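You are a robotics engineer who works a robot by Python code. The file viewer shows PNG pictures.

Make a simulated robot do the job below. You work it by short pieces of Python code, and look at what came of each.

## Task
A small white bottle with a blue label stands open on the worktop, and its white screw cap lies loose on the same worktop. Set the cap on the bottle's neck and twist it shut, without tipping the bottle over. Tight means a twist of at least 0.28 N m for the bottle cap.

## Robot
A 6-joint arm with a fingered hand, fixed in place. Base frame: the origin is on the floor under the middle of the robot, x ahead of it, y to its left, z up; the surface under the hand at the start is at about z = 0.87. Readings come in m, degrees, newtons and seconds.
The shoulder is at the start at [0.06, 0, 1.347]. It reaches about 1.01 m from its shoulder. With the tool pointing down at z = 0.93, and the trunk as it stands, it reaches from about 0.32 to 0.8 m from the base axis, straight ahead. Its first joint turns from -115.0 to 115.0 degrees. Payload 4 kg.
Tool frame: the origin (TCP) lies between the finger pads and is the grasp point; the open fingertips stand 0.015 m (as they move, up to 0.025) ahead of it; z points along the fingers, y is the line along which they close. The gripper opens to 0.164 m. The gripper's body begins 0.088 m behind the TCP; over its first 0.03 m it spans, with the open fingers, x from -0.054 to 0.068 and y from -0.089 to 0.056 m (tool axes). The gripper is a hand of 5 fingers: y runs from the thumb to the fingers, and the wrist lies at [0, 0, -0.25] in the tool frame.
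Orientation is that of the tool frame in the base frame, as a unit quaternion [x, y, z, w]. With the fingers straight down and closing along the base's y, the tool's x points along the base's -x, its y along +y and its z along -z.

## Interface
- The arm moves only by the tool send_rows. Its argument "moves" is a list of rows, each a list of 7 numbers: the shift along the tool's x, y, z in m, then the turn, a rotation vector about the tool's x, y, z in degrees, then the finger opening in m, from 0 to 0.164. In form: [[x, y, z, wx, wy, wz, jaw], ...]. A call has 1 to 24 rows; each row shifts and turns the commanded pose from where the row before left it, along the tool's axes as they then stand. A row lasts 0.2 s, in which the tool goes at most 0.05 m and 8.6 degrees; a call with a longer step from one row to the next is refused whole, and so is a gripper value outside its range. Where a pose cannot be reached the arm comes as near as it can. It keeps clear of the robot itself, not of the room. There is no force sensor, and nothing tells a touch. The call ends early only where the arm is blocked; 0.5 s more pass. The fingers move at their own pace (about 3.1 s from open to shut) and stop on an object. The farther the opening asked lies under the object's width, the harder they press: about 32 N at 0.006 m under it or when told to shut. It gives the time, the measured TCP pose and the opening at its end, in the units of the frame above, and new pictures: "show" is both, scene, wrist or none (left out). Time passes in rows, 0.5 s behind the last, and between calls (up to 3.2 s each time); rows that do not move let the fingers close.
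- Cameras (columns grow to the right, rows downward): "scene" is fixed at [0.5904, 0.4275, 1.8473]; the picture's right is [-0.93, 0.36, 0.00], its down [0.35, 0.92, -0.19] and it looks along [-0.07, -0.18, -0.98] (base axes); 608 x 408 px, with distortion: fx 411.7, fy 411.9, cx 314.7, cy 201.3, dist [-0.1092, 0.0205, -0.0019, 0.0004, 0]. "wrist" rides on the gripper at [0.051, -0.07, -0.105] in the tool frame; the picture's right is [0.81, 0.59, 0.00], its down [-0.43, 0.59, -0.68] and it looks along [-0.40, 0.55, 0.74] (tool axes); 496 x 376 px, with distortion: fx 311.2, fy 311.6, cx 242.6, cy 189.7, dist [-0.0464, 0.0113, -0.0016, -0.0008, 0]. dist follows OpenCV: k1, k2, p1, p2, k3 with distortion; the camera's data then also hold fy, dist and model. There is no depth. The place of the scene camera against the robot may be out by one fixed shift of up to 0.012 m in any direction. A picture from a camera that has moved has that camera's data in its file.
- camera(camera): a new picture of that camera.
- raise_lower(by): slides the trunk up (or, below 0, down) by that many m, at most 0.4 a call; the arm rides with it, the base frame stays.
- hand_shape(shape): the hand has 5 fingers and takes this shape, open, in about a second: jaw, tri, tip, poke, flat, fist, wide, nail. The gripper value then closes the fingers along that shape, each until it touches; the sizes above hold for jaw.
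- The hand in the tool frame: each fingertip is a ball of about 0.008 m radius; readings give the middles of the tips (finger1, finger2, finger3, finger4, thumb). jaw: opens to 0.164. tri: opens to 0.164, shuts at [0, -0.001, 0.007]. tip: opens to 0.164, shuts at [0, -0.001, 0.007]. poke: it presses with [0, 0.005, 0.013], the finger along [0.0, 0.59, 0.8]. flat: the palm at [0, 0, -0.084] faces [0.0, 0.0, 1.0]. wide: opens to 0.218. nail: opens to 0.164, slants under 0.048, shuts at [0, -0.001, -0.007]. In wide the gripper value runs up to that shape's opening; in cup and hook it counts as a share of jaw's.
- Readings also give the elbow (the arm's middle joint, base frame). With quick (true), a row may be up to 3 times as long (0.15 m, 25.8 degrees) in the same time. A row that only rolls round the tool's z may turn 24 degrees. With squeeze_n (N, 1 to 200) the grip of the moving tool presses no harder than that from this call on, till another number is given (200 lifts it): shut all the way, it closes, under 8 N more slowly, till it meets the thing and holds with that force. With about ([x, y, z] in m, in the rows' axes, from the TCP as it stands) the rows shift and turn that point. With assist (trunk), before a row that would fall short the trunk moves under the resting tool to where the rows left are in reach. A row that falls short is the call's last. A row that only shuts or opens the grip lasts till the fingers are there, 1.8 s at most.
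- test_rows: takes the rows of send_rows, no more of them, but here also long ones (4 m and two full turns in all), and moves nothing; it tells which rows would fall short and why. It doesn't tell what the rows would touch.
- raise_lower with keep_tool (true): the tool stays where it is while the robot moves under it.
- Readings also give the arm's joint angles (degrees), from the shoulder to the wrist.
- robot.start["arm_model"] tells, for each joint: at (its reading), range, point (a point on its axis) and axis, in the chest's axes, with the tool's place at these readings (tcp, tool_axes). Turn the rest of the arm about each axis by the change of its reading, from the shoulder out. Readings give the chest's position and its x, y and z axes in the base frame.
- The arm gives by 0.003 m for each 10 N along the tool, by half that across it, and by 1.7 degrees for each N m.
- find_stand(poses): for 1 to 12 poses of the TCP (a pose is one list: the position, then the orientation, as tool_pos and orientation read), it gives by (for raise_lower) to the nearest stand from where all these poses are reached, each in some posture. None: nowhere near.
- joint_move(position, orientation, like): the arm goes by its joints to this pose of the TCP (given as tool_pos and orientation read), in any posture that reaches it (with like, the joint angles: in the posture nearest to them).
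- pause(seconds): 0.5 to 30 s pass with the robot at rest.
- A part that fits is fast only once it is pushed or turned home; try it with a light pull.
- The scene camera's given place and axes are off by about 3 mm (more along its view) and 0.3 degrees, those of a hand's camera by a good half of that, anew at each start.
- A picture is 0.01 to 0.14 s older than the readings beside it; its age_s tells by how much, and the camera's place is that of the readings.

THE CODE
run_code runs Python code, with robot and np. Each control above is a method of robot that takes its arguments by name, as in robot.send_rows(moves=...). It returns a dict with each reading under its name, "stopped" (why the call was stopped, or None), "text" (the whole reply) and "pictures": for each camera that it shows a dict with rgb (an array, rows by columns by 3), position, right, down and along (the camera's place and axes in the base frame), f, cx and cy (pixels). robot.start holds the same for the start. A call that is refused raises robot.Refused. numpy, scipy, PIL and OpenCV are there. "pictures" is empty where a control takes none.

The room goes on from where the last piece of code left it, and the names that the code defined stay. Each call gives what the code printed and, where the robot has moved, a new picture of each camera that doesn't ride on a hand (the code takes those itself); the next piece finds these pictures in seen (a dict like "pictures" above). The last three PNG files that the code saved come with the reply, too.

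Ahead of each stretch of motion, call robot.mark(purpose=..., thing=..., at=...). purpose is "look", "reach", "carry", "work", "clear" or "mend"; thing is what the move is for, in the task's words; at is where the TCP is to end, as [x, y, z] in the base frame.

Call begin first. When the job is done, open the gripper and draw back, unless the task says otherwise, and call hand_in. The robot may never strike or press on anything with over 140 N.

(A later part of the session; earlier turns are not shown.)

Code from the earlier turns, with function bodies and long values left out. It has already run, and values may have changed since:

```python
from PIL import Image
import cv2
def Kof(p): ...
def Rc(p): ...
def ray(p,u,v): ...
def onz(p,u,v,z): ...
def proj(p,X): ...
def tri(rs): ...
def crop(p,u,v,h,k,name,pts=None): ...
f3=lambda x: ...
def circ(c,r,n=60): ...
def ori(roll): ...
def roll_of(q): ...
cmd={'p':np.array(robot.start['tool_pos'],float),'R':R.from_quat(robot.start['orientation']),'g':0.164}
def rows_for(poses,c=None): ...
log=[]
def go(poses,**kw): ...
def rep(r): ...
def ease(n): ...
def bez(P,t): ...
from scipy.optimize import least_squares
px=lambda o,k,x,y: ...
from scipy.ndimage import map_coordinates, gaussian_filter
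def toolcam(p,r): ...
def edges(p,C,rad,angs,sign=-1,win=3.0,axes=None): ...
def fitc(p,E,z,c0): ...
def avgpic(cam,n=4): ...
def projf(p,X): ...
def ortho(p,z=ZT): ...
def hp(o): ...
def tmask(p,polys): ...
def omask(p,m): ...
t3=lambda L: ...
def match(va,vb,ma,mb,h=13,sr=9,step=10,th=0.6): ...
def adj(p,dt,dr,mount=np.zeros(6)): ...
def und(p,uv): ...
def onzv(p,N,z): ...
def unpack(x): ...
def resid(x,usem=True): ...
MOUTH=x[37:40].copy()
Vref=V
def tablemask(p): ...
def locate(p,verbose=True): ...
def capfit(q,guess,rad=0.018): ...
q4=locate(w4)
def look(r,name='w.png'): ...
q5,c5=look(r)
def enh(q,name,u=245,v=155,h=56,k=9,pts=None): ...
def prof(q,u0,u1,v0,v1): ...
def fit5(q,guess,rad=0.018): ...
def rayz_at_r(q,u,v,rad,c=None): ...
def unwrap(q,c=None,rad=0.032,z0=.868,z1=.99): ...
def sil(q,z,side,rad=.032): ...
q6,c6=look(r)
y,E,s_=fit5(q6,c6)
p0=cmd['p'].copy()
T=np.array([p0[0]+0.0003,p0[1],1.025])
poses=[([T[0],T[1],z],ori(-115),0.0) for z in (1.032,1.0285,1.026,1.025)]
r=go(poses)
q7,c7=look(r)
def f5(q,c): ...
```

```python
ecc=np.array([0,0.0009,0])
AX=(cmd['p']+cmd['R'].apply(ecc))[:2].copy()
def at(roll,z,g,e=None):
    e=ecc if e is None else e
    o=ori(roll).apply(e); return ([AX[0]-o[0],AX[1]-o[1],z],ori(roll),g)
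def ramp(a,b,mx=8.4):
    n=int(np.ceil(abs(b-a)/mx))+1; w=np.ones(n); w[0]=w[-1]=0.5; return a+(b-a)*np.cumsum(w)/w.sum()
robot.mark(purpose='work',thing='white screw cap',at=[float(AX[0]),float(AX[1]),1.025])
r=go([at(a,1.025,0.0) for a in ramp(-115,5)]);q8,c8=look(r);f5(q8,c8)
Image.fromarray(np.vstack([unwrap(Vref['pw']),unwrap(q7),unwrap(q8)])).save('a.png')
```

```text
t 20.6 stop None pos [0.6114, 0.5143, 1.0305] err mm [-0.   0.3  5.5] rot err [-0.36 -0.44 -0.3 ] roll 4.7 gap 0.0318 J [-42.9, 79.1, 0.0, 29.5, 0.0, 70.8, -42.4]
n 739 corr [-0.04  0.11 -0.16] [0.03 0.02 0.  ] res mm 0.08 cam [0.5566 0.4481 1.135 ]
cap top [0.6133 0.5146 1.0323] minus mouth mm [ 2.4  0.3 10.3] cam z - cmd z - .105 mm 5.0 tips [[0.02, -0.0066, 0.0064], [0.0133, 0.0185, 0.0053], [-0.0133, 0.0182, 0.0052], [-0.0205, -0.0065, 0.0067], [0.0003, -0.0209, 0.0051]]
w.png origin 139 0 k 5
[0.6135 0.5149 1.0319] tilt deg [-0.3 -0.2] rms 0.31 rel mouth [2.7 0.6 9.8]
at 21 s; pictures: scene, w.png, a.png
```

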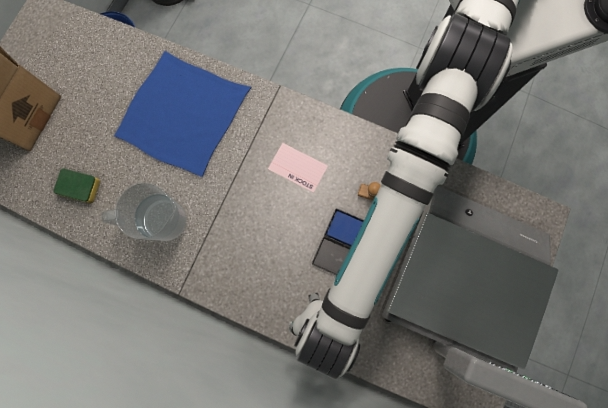

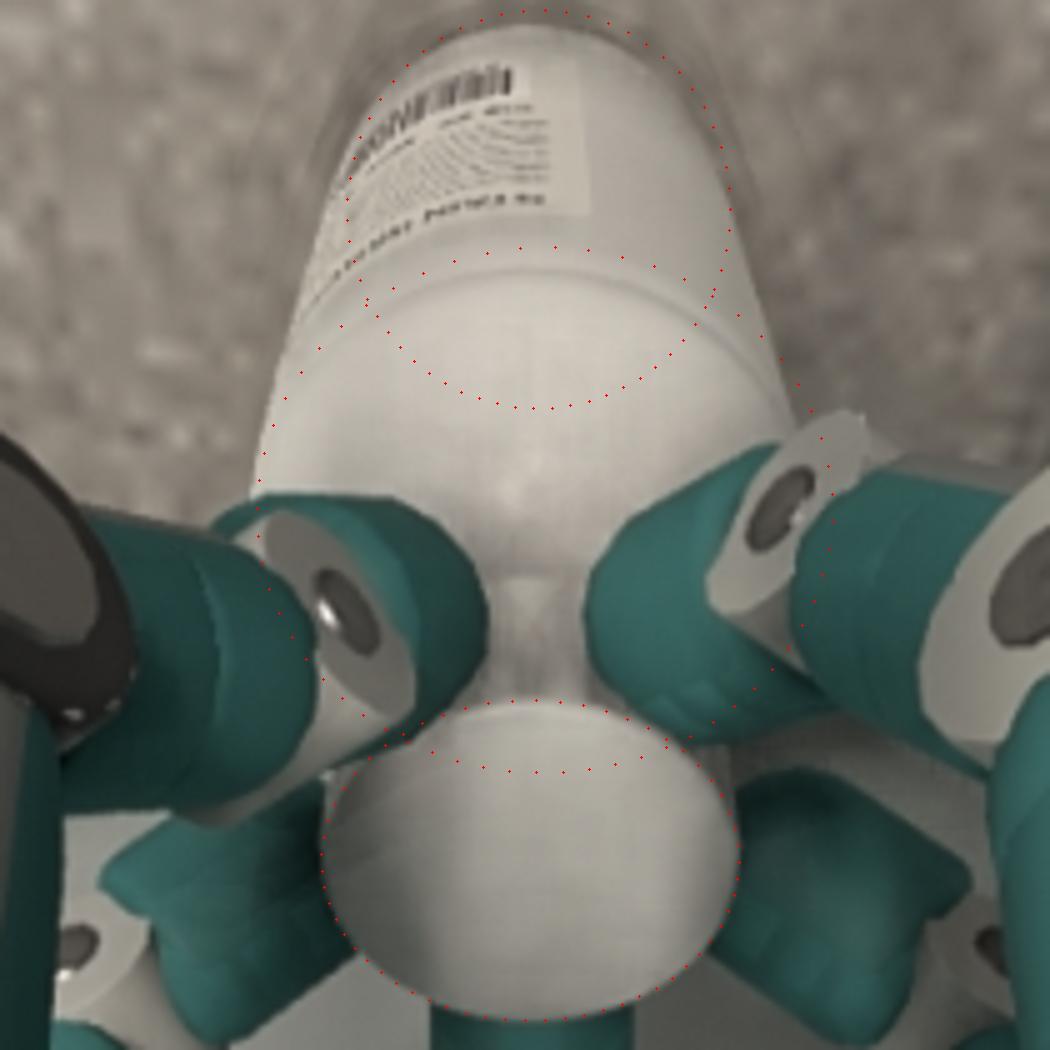

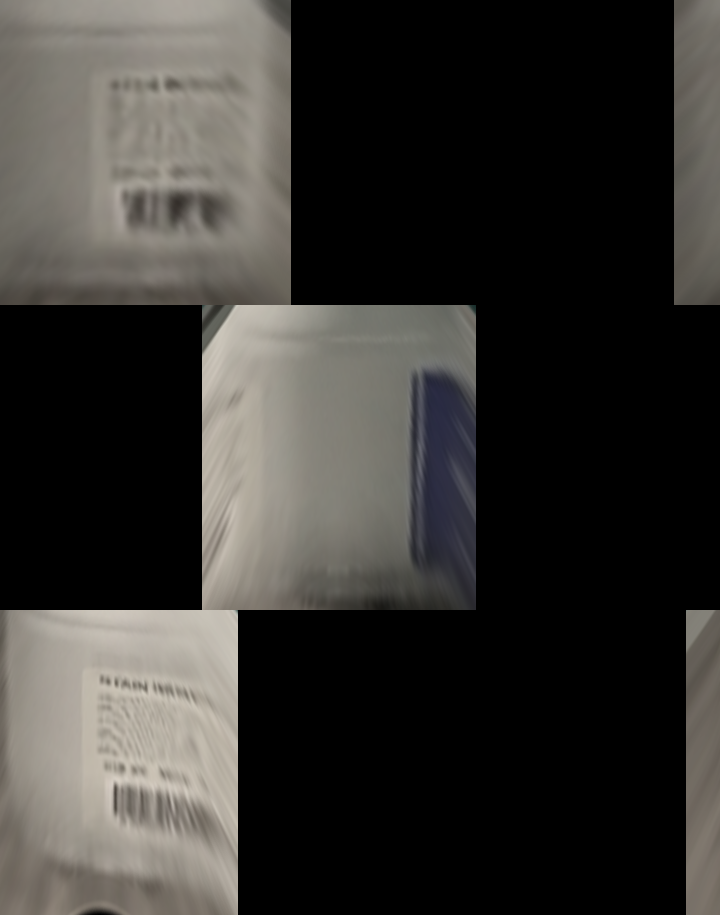

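```python
def gray(q,s=.6): return gaussian_filter(q['rgb'].astype(float)[...,1],s)
def samp(g,uv): return map_coordinates(g,[uv[:,1],uv[:,0]],order=3,mode='nearest')
def bottle_pose(q,c0,show=None):
    # centre at the shoulder ring and at the foot, from the ring line, the foot outline and both silhouettes
    g=gray(q);o=q['position'];d=o[:2]-c0[:2];az0=np.arctan2(d[1],d[0]);L=np.linalg.norm(d);obs=[]
    P=lambda rr,az,z:np.c_[c0[0]+rr*np.cos(az),c0[1]+rr*np.sin(az),z+0*rr]
    rr=np.arange(.0295,.0345,.00005)
    for side in (1,-1):
        az=az0+side*np.arccos(.032/L)
        for z in np.arange(.885,.972,.006):
            uv=proj(q,P(rr,az,z));gr=np.abs(np.gradient(samp(g,uv)));i=gr.argmax()
            if 3<i<len(rr)-4 and gr[i]>.12: obs.append((az,z,rr[i]-.0319,uv[i],1.))
    for da in np.radians(np.arange(-50,51,5)):
        uv=proj(q,P(rr,az0+da,.9804));v=samp(g,uv);v2=gaussian_filter(v,8,order=2,mode='nearest');i=v2[12:-12].argmax()+12
        if 12<i<len(rr)-13: obs.append((az0+da,.9804,rr[i]-.032,uv[i],1.))
    r2=np.arange(.028,.035,.00005)
    for da in np.radians(np.arange(-50,51,5)):
        uv=proj(q,P(r2,az0+da,.874));gr=-np.gradient(samp(g,uv));i=gr.argmax()
        if 3<i<len(r2)-4 and uv[i,1]>1.5: obs.append((az0+da,.874,r2[i]-.0312,uv[i],.7))
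    def rs(y):
        out=[]
        for az,z,e,_,w in obs:
            t=(z-.87)/.152; c=(1-t)*y[:2]+t*y[2:]; out.append(w*(c[0]*np.cos(az)+c[1]*np.sin(az)-e)/.0002)
        return np.array(out)
    f=least_squares(rs,np.zeros(4),loss='cauchy',x_scale=1e-3)
    if show: crop(q,244,75,75,7,show,[ob[3] for ob in obs])
    return c0[:2]+f.x[:2],c0[:2]+f.x[2:]
for n,q,c in (('q4',q4,MOUTH),('q6',q6,MOUTH),('q7',q7,MOUTH),('q8',q8,MOUTH+[.0022,.0008,0])):
    b,t=bottle_pose(q,c,show='a.png' if n=='q8' else 'b.png' if n=='q7' else None);print(n,'foot',np.round((b-MOUTH[:2])*1e3,1),'neck',np.round((t-MOUTH[:2])*1e3,1))
cb=np.r_[(b+t)/2,0]
Image.fromarray(np.vstack([unwrap(Vref['pw'])[:,:360],unwrap(q8,cb)[:,:360]])).resize((900,1525),Image.BICUBIC).save('c.png')
```

```text
q4 foot [0.6 0.3] neck [-0.6 -0.8]
q6 foot [0.5 0.4] neck [-1.  -0.9]
b.png origin 169 0 k 7
q7 foot [ 1.  -0.3] neck [-0.1 -0.8]
a.png origin 169 0 k 7
q8 foot [2.6 0.1] neck [ 2.  -0.2]
at 21 s; pictures: b.png, a.png, c.png
```

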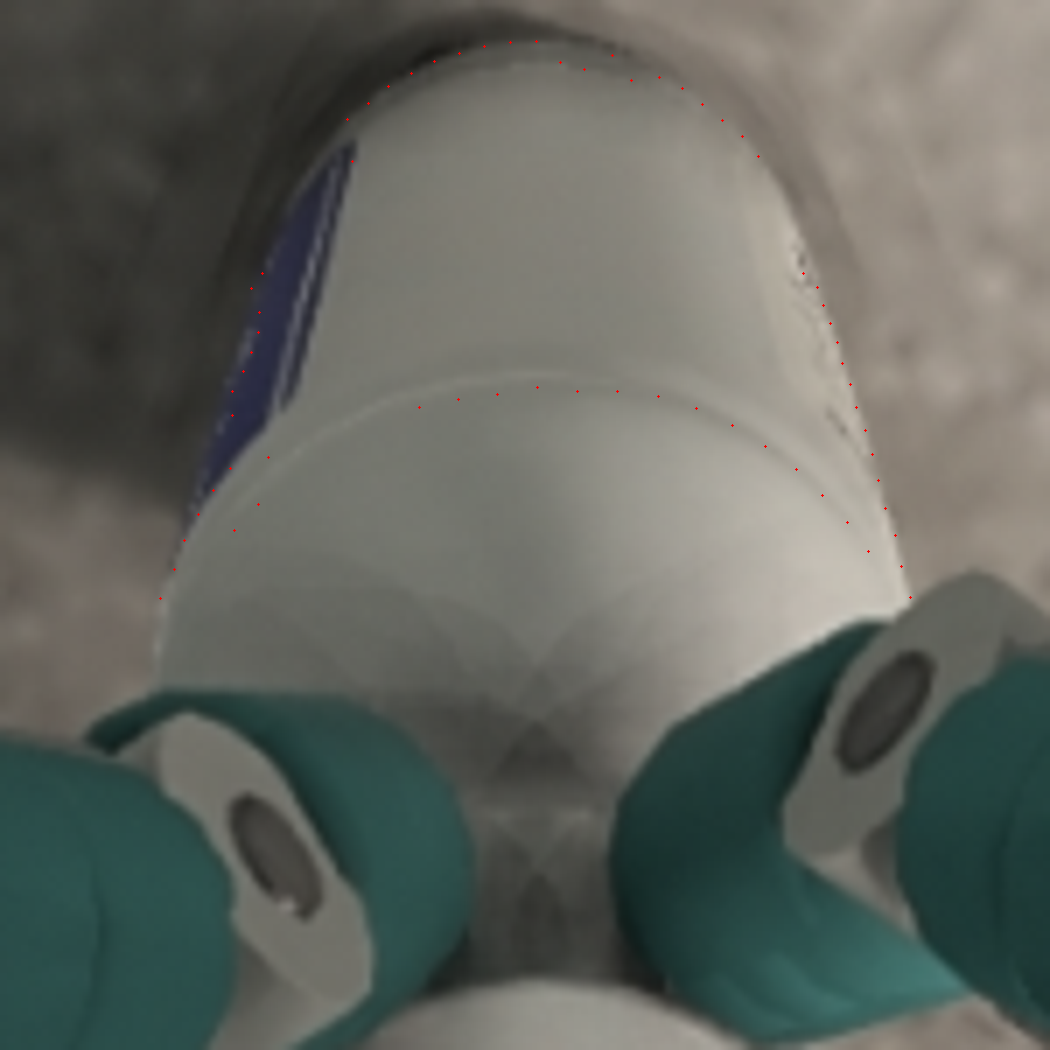

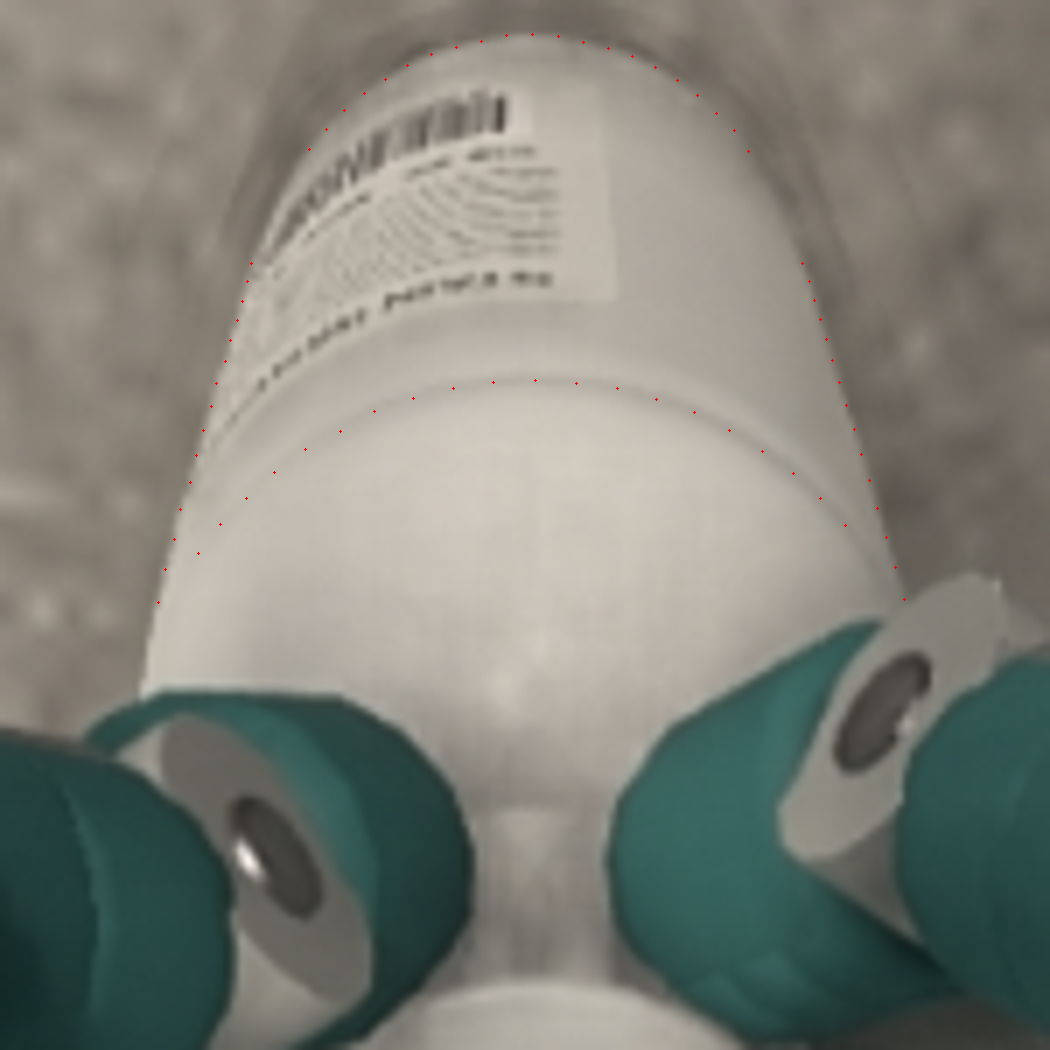

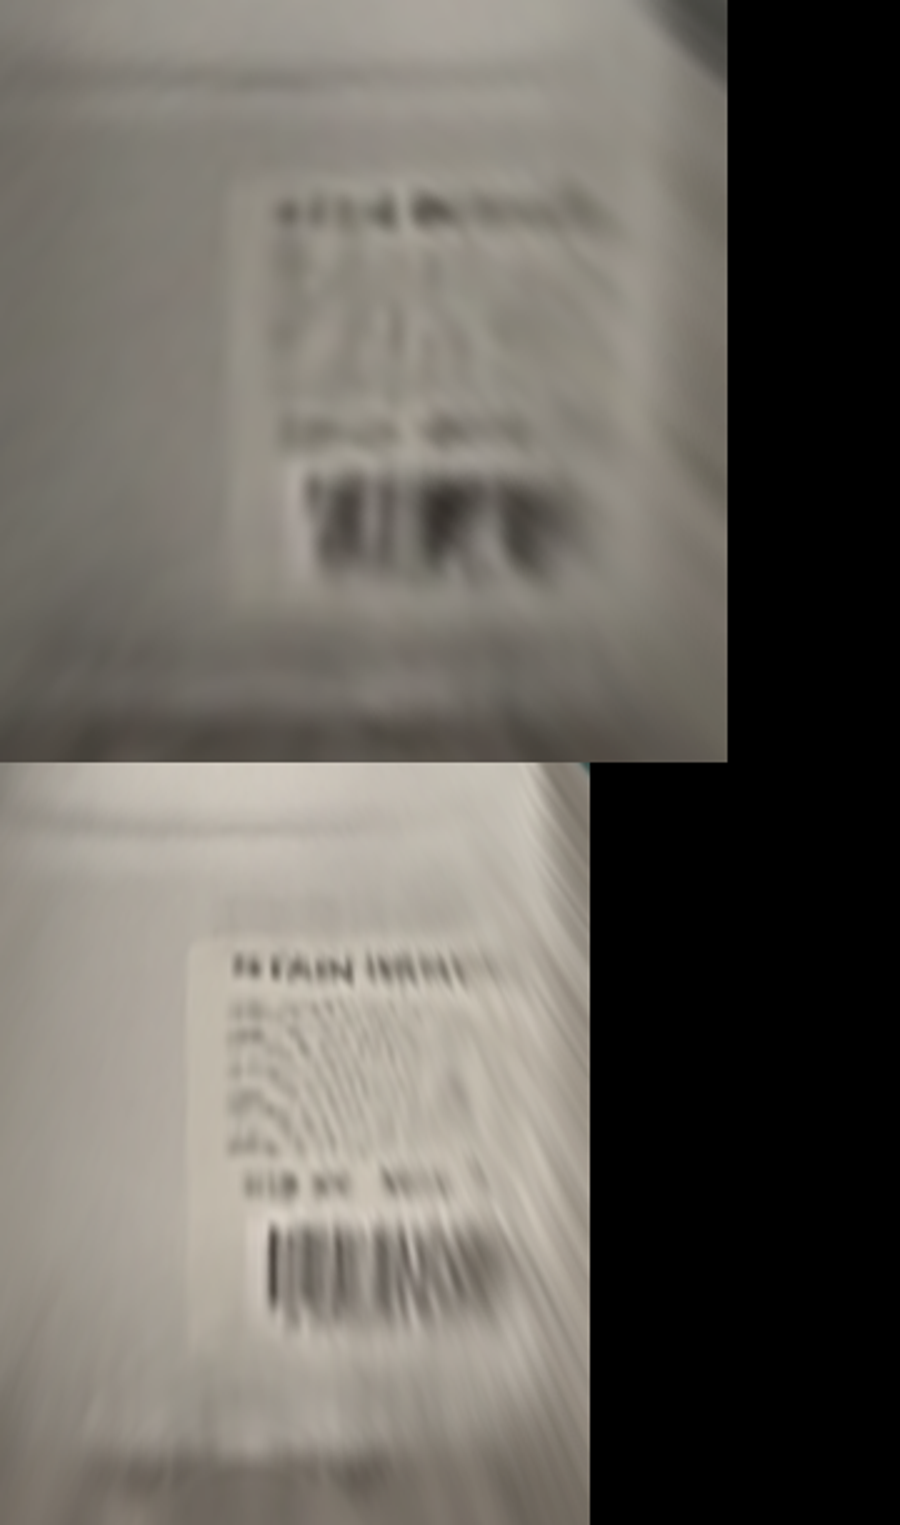

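```python
ecc=np.array([-0.0011,0.0018,0])
AX=(cmd['p']+cmd['R'].apply(ecc))[:2].copy();print(AX)
an=ramp(5,135);zs=np.linspace(1.025,1.021,len(an)+1)[1:]; zs=np.minimum(zs,np.linspace(1.025,1.021,len(an)+1)[1:]*0+np.interp(np.arange(len(an)),[0,2,len(an)-1],[1.024,1.0225,1.021]))
robot.mark(purpose='work',thing='white screw cap',at=[float(AX[0]),float(AX[1]),1.021])
r=go([at(a,z,0.0) for a,z in zip(an,zs)]);q9,c9=look(r);y9=f5(q9,c9)
b,t=bottle_pose(q9,np.r_[y9[:2],0],show='b.png');print('foot',np.round((b-MOUTH[:2])*1e3,1),'neck',np.round((t-MOUTH[:2])*1e3,1))
U8=unwrap(q8,cb);U9=unwrap(q9,np.r_[(b+t)/2,0])
Image.fromarray(np.vstack([unwrap(q4),U8,U9])).resize((1440,1830),Image.BICUBIC).save('a.png')
```

```text
[0.61265858 0.51572035]
t 24.4 stop None pos [0.6127, 0.5178, 1.0297] err mm [0.5 0.  8.7] rot err [-0.03  0.36 -0.03] roll 134.97 gap 0.0319 J [-43.0, 81.7, 0.0, 25.0, 0.1, 72.8, 87.9]
n 354 corr [ 0.89 -0.43  0.42] [ 0.05 -0.01 -0.04] res mm 0.12 cam [0.5979 0.6014 1.134 ]
cap top [0.6131 0.5152 1.0294] minus mouth mm [2.3 0.9 7.3] cam z - cmd z - .105 mm 8.0 tips [[0.02, -0.0066, 0.0064], [0.0133, 0.0185, 0.0053], [-0.0145, 0.0179, 0.006], [-0.0208, -0.0069, 0.006], [0.0003, -0.0209, 0.0051]]
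w.png origin 139 0 k 5
[0.6131 0.5156 1.0298] tilt deg [ 0.1 -0.3] rms 0.09 rel mouth [2.3 1.2 7.7]
b.png origin 169 0 k 7
foot [2.4 2.9] neck [2.  1.4]
at 24 s; pictures: scene, w.png, b.png, a.png
```

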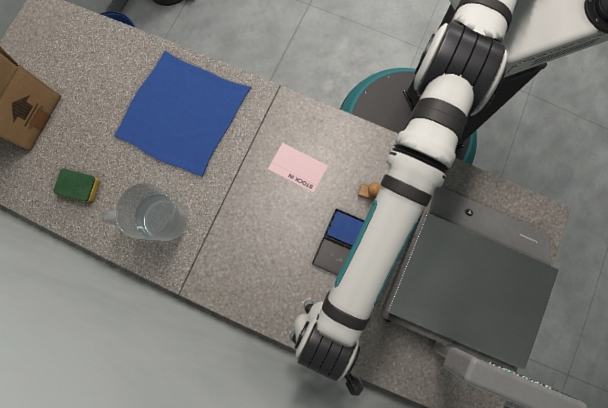

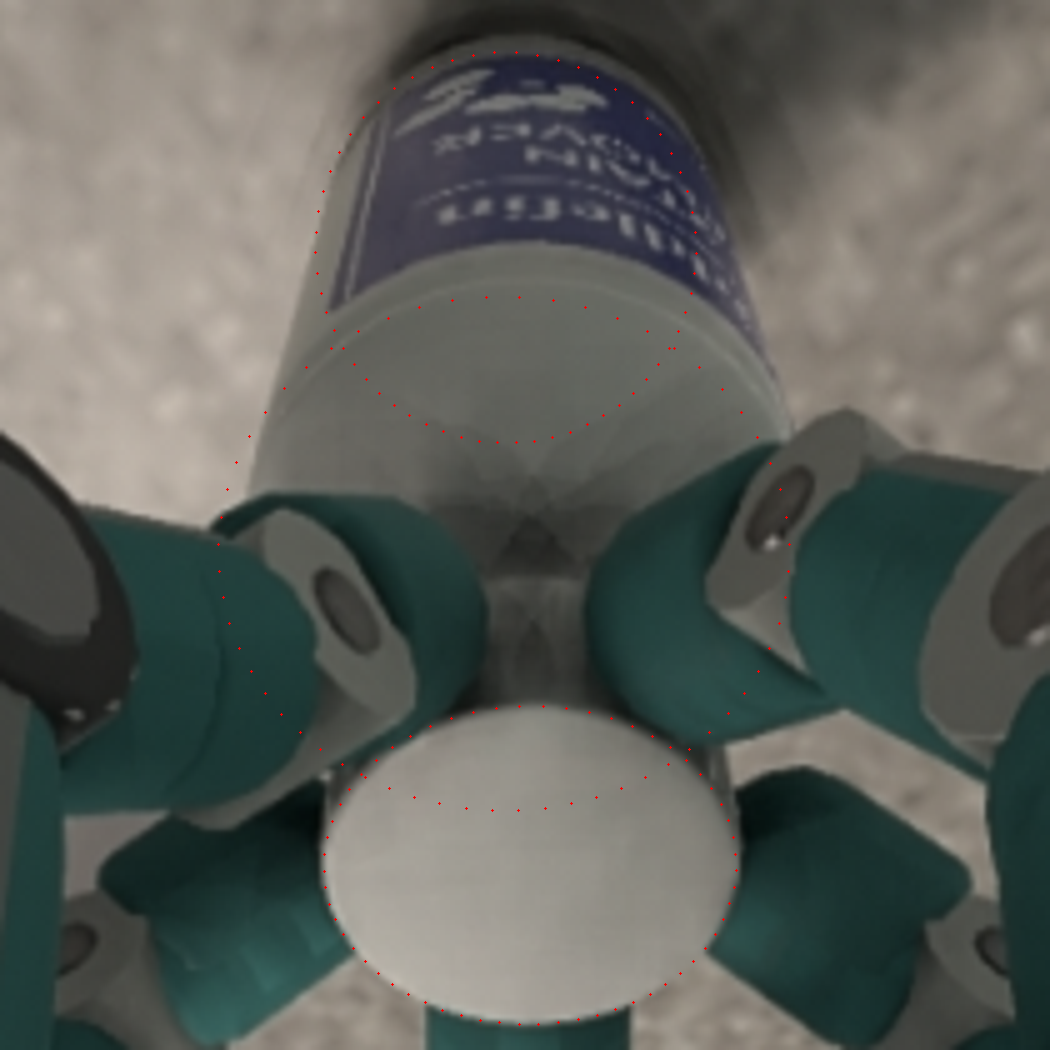

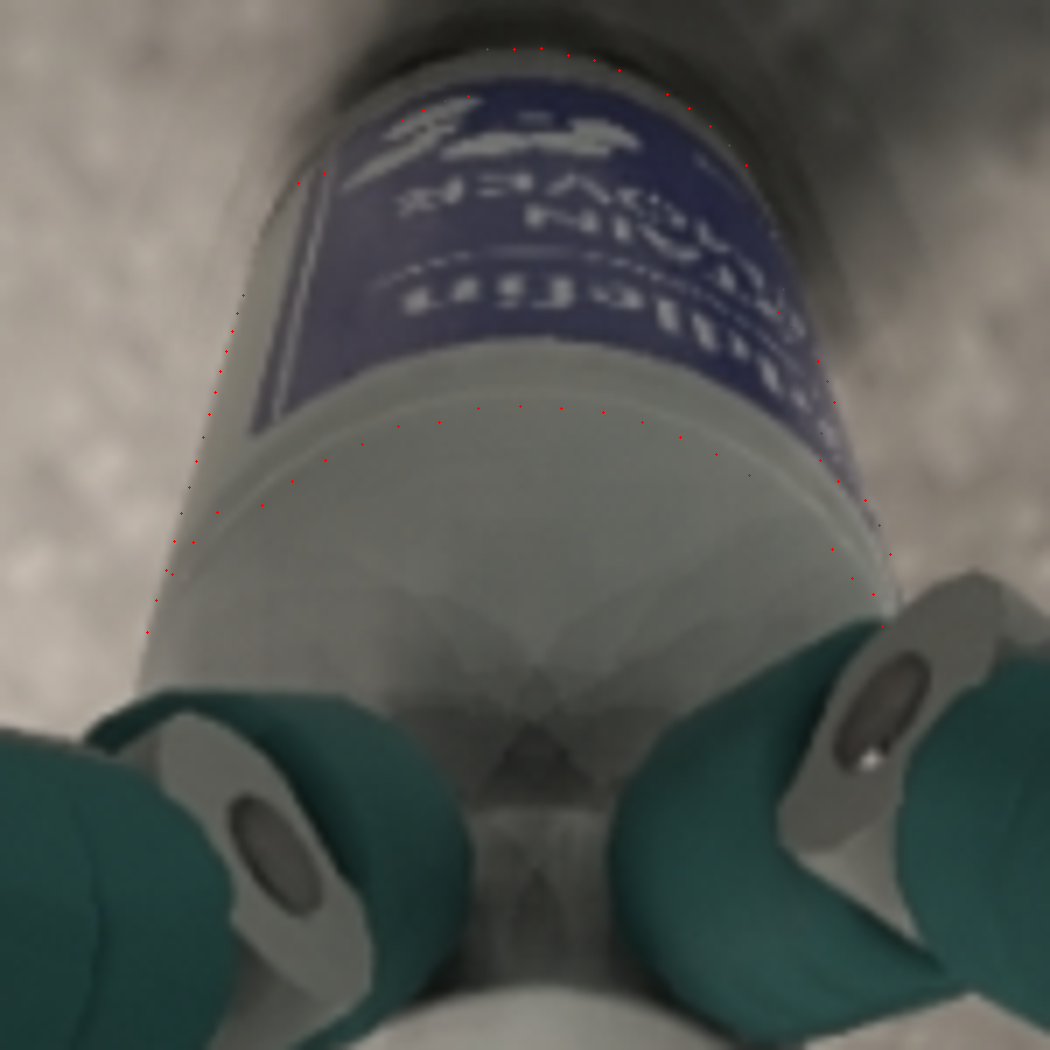

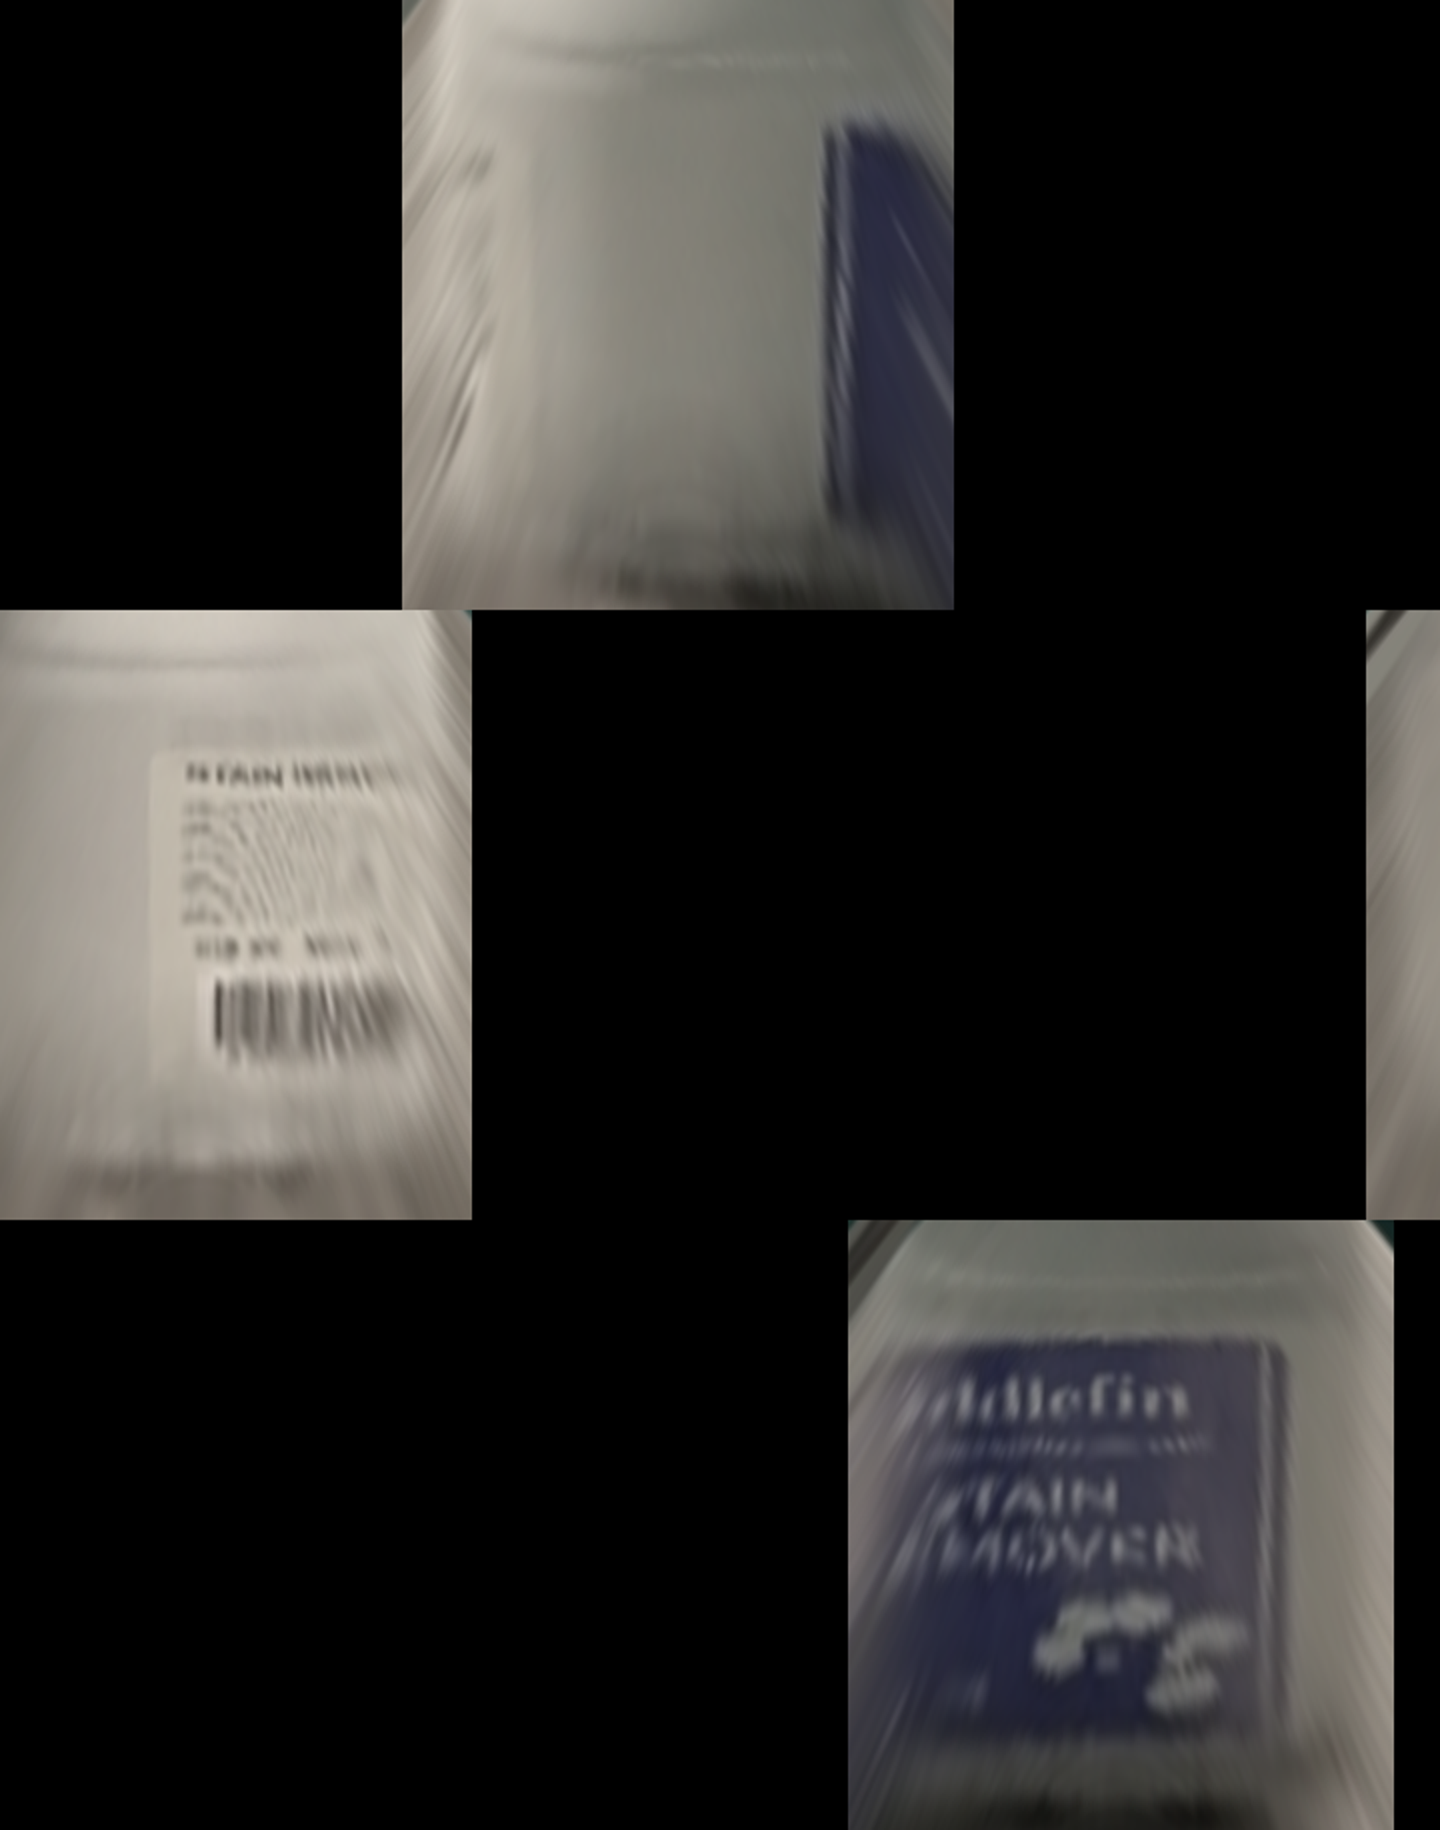

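```python
robot.mark(purpose='reach',thing='white screw cap',at=[float(AX[0]),float(AX[1]),1.029])
Z=1.029;z0=np.zeros(3)
poses=[at(135,1.025,0.0),at(135,Z,0.0),at(135,Z,0.052),at(127,Z,0.052,z0)]
poses+=[at(a,Z,0.052,z0) for a in np.linspace(127,-107,11)[1:]]+[at(-115,Z,0.052)]
rw=np.array(rows_for(poses));rw[np.abs(rw)<1e-9]=0
_rf=rows_for
def rows_for(poses,c=None):
    rw=np.array(_rf(poses,c));rw[np.abs(rw)<1e-9]=0;return rw.tolist()
r=go(poses);q10,c10=look(r);y10=f5(q10,c10)
b,t=bottle_pose(q10,np.r_[y10[:2],0]);print('foot',np.round((b-MOUTH[:2])*1e3,1),'neck',np.round((t-MOUTH[:2])*1e3,1))
U10=unwrap(q10,np.r_[y10[:2],0])
Image.fromarray(np.vstack([unwrap(q4),U10])).resize((1440,1220),Image.BICUBIC).save('a.png')
```

```text
t 28.8 stop None pos [0.6147, 0.5153, 1.0301] err mm [-0.1 -0.2  1.1] rot err [-0.35  0.09 -0.32] roll -115.32 gap 0.0527 J [-42.8, 82.1, 0.0, 23.8, 0.2, 74.2, -162.6]
n 153 corr [ 0.87 -1.96 -0.41] [ 0.1   0.05 -0.04] res mm 0.11 cam [0.7003 0.4991 1.1351]
cap top [0.612  0.5162 1.0302] minus mouth mm [1.2 1.8 8.1] cam z - cmd z - .105 mm 1.1 tips [[0.0326, -0.0101, 0.0064], [0.0194, 0.027, 0.0065], [-0.0205, 0.0277, 0.007], [-0.0328, -0.0105, 0.0074], [0.0001, -0.0337, 0.0057]]
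w.png origin 139 0 k 5
[0.6118 0.5162 1.03  ] tilt deg [-0.1 -0.5] rms 0.34 rel mouth [0.9 1.8 7.9]
foot [2.9 2. ] neck [1.5 0.3]
at 29 s; pictures: scene, w.png, a.png
```

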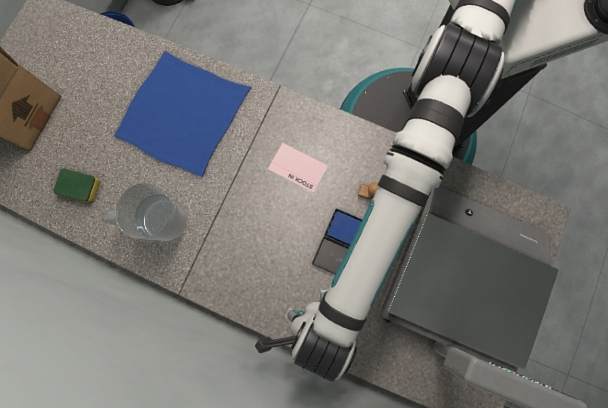

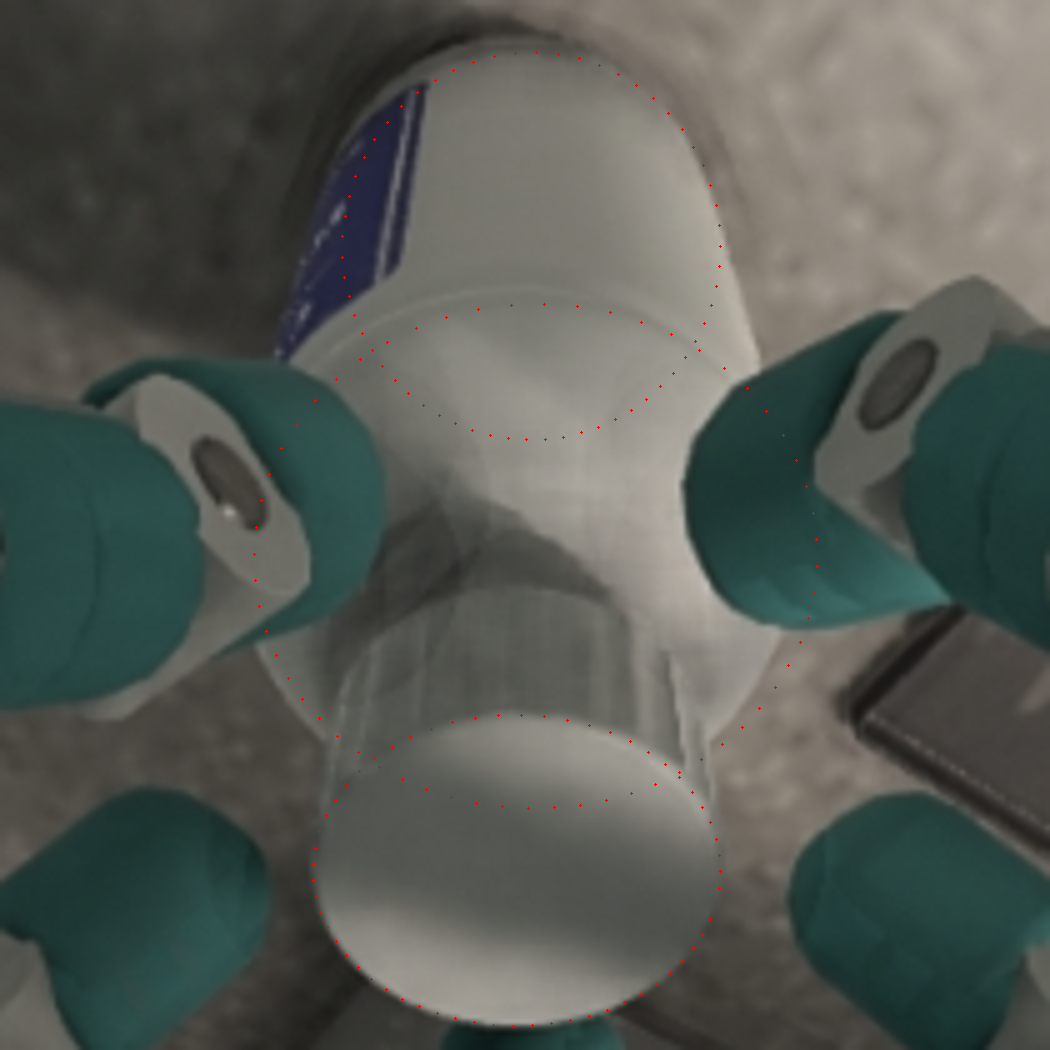

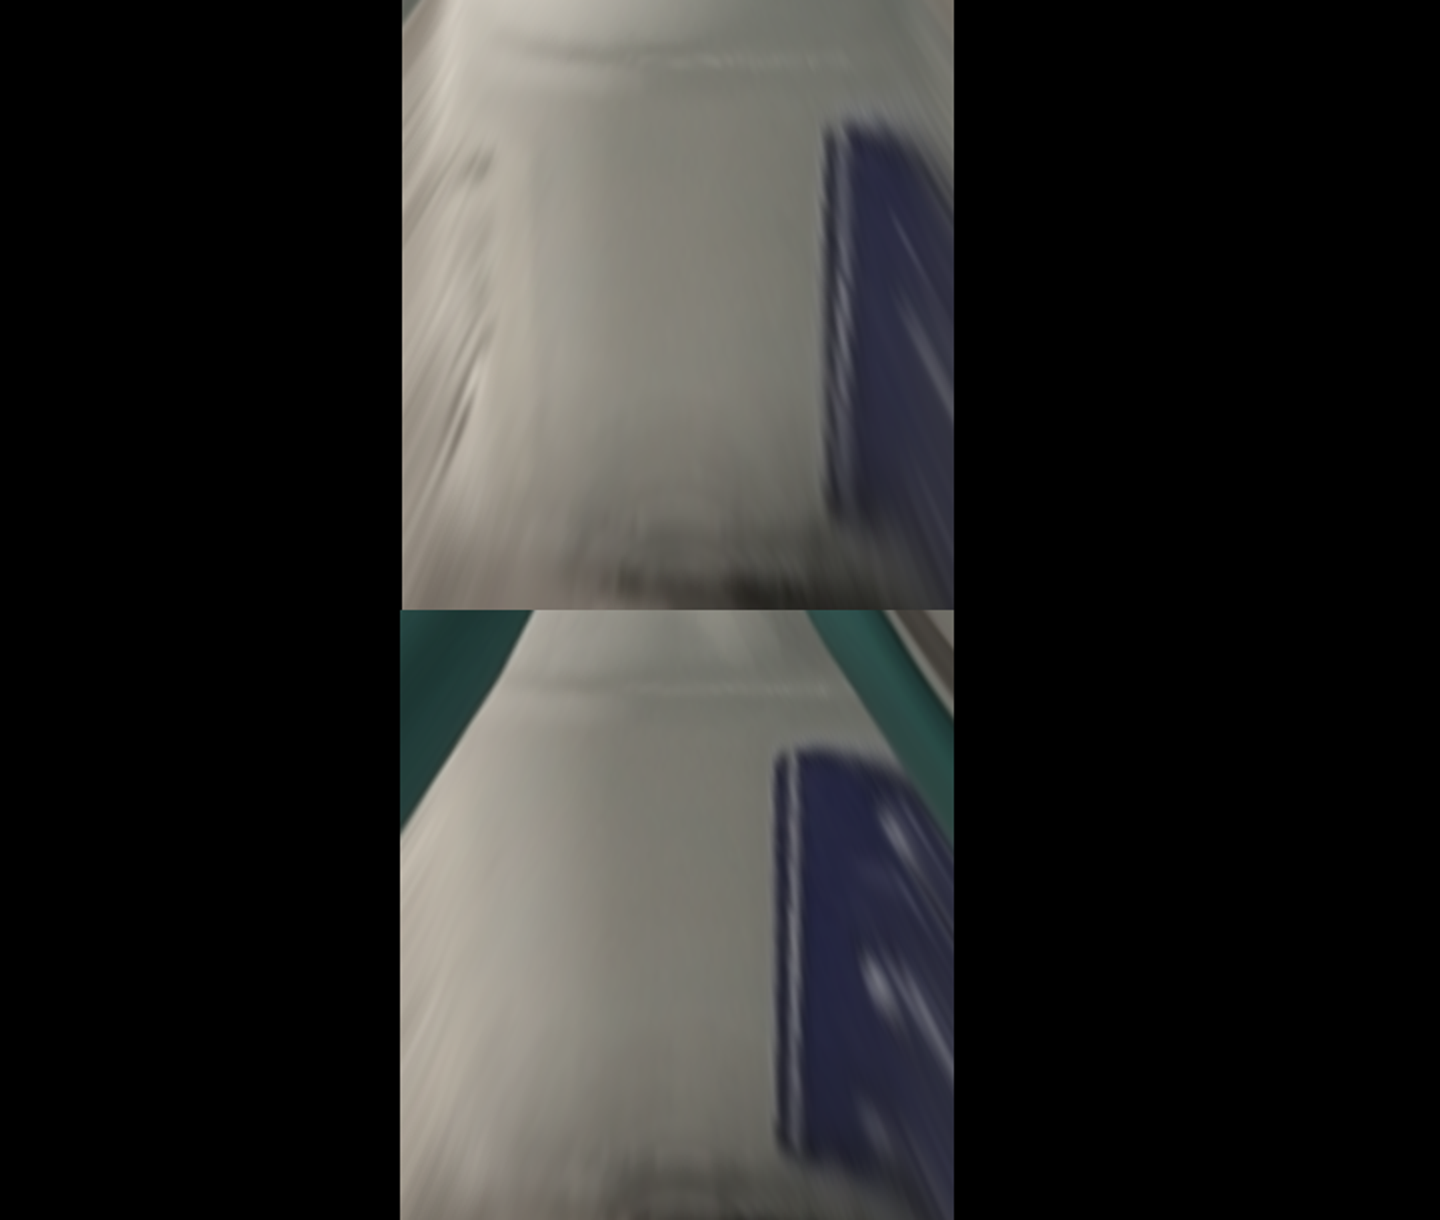

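```python
AX=AX+[-0.0013,0.0011]
def goa(seq,**kw):
    # seq of (roll,z,g) for the cap's centre, turned about that point
    c={'p':cmd['p']+cmd['R'].apply(ecc),'R':cmd['R']}
    rw=rows_for([([AX[0],AX[1],z],ori(a),g) for a,z,g in seq],c)
    r=robot.send_rows(moves=rw,about=[float(v) for v in ecc],**kw)
    cmd['p'],cmd['R'],cmd['g']=at(*seq[-1]);cmd['p']=np.array(cmd['p']);rep(r);log.append(r);return r
def state(r,name='a.png',ref=None):
    q,c=look(r);y=f5(q,c);b,t=bottle_pose(q,np.r_[y[:2],0]);print('foot',np.round((b-MOUTH[:2])*1e3,1),'neck',np.round((t-MOUTH[:2])*1e3,1))
    U=unwrap(q,np.r_[(y[:2]+b+t)/3,0]);Image.fromarray(np.vstack((ref or [])+[U])).resize((1440,610*(1+len(ref or []))),Image.BICUBIC).save(name);return q,y,U
robot.mark(purpose='work',thing='white screw cap',at=[float(AX[0]),float(AX[1]),1.02])
seq=[(-115,1.0285,0.046),(-115,1.0285,0.0),(-115,1.0245,0.0),(-115,1.021,0.0)]+[(a,1.021,0.0) for a in ramp(-115,5,15)]
r=goa(seq);q11,y11,U11=state(r,ref=[U8])
```

```text
t 32.6 stop None pos [0.6104, 0.5149, 1.0257] err mm [ 0.3 -0.2  4.7] rot err [-0.23  0.01 -0.19] roll 4.81 gap 0.0401 J [-43.0, 80.3, 0.0, 28.1, 0.1, 71.4, -42.1]
n 621 corr [ 0.83 -0.02  0.41] [ 0.09  0.03 -0.01] res mm 0.08 cam [0.5555 0.4491 1.1306]
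cap top [0.6112 0.5134 1.0293] minus mouth mm [ 0.3 -0.9  7.2] cam z - cmd z - .105 mm 4.6 tips [[0.0214, -0.0076, 0.0039], [0.0112, 0.0173, 0.0021], [-0.0121, 0.018, 0.0042], [-0.0209, -0.0071, 0.0037], [0.0005, -0.0232, 0.0039]]
w.png origin 139 0 k 5
[0.6114 0.5137 1.0288] tilt deg [-0.1 -0.3] rms 0.44 rel mouth [ 0.6 -0.6  6.8]
foot [-0.1 -1.5] neck [-0.2 -1.3]
at 33 s; pictures: scene, w.png, a.png
```

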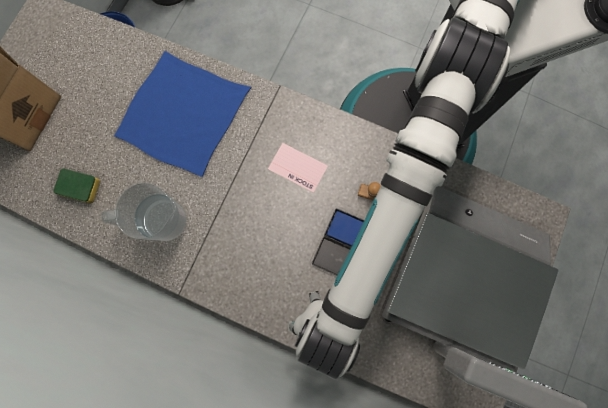

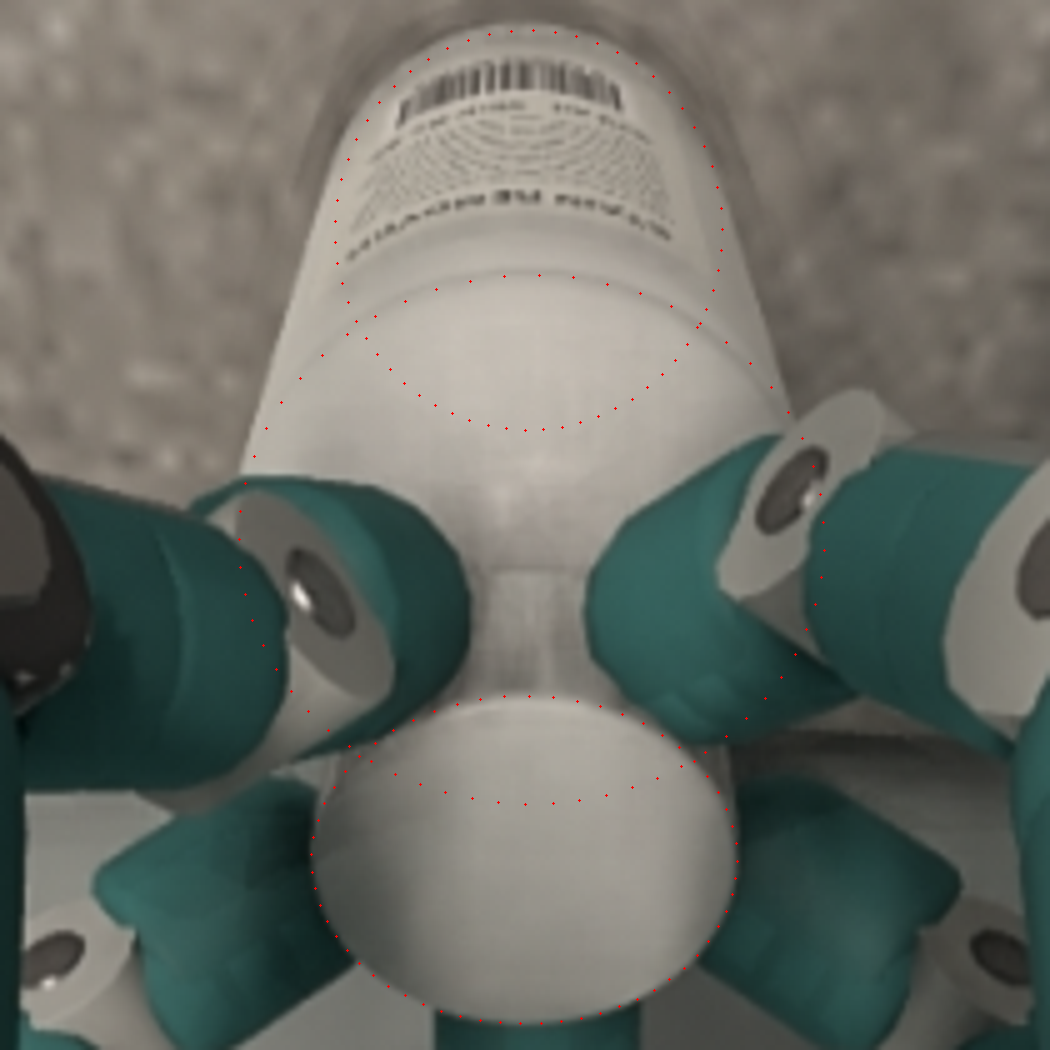

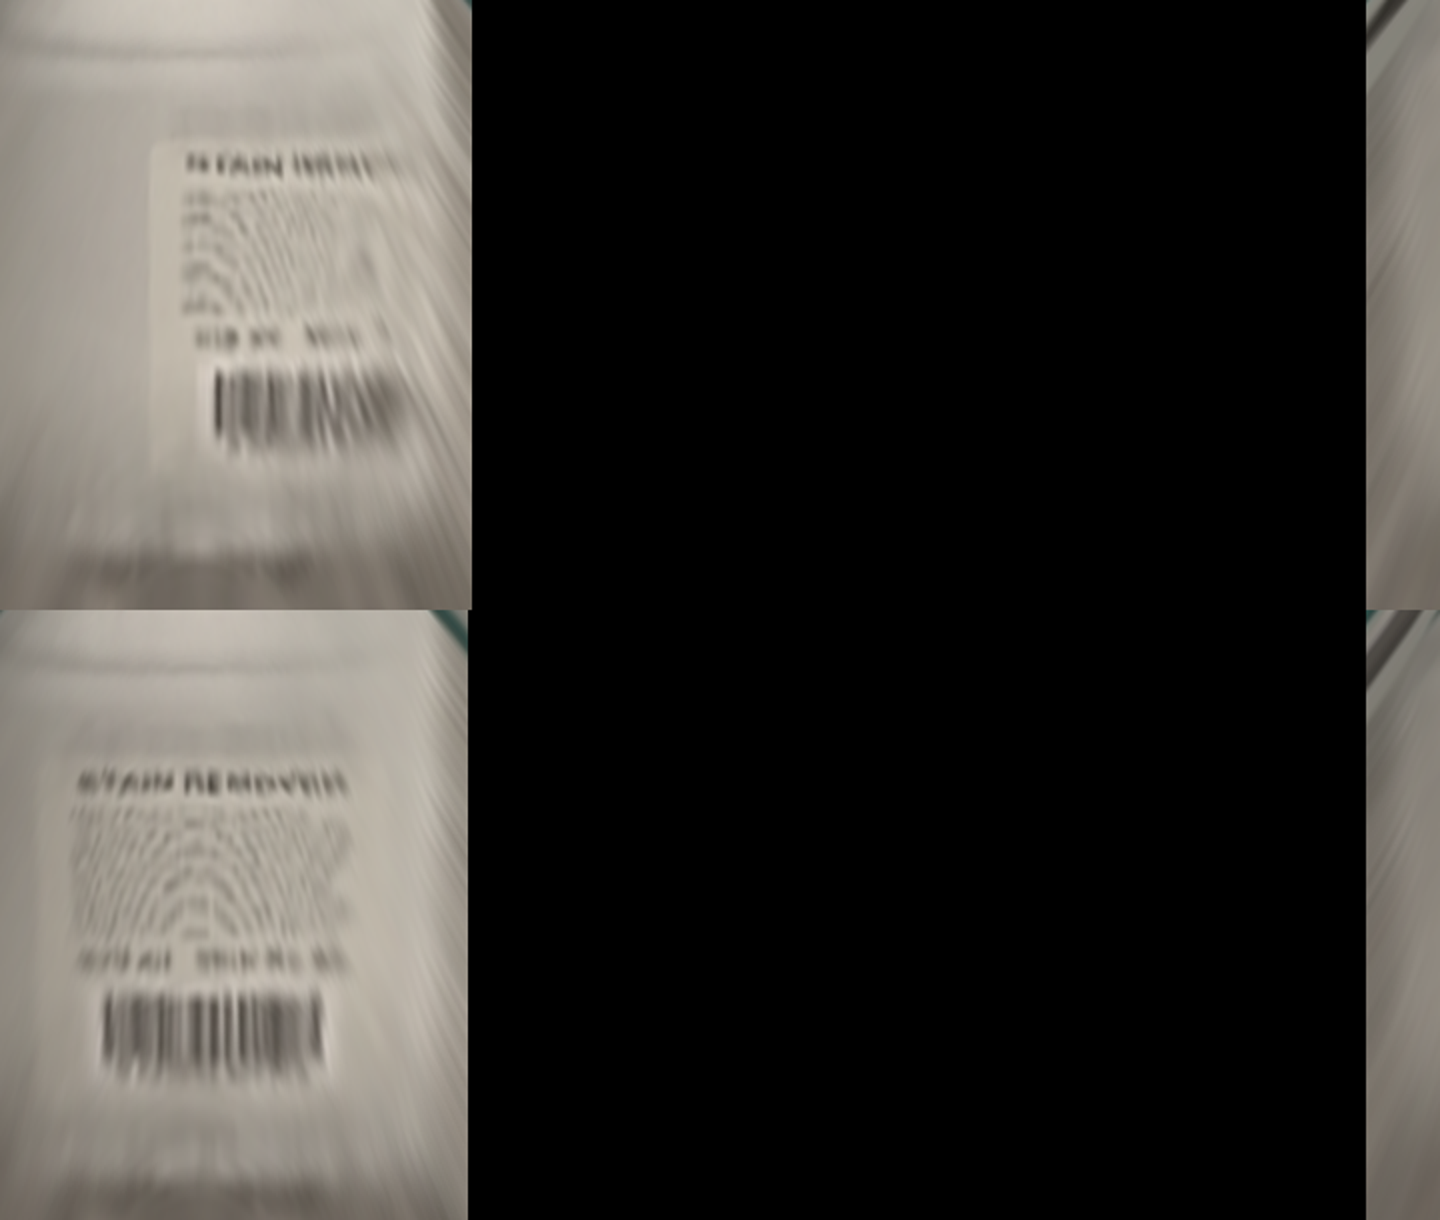

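```python
robot.mark(purpose='work',thing='white screw cap',at=[float(AX[0]),float(AX[1]),1.015])
seq=[(5,z,0.0) for z in (1.019,1.017,1.015)]
r=goa(seq);q12,y12,U12=state(r,ref=[U11])
```

```text
t 33.7 stop None pos [0.6105, 0.5152, 1.0252] err mm [ 0.4  0.1 10.2] rot err [-0.13 -0.34 -0.07] roll 4.93 gap 0.0402 J [-43.0, 81.1, 0.0, 26.7, 0.0, 71.9, -42.0]
n 618 corr [0.26 0.1  0.1 ] [ 0.06  0.04 -0.05] res mm 0.08 cam [0.5553 0.4493 1.1299]
cap top [0.6112 0.5136 1.0293] minus mouth mm [ 0.4 -0.8  7.2] cam z - cmd z - .105 mm 9.9 tips [[0.0214, -0.0076, 0.0039], [0.0112, 0.0173, 0.0021], [-0.0116, 0.017, 0.0045], [-0.0209, -0.0071, 0.0037], [0.0005, -0.0232, 0.0039]]
w.png origin 139 0 k 5
[0.6115 0.5139 1.0288] tilt deg [-0.1 -0.3] rms 0.45 rel mouth [ 0.6 -0.5  6.8]
foot [-0.1 -1.5] neck [-0.1 -1.1]
at 34 s; pictures: scene, w.png, a.png
```

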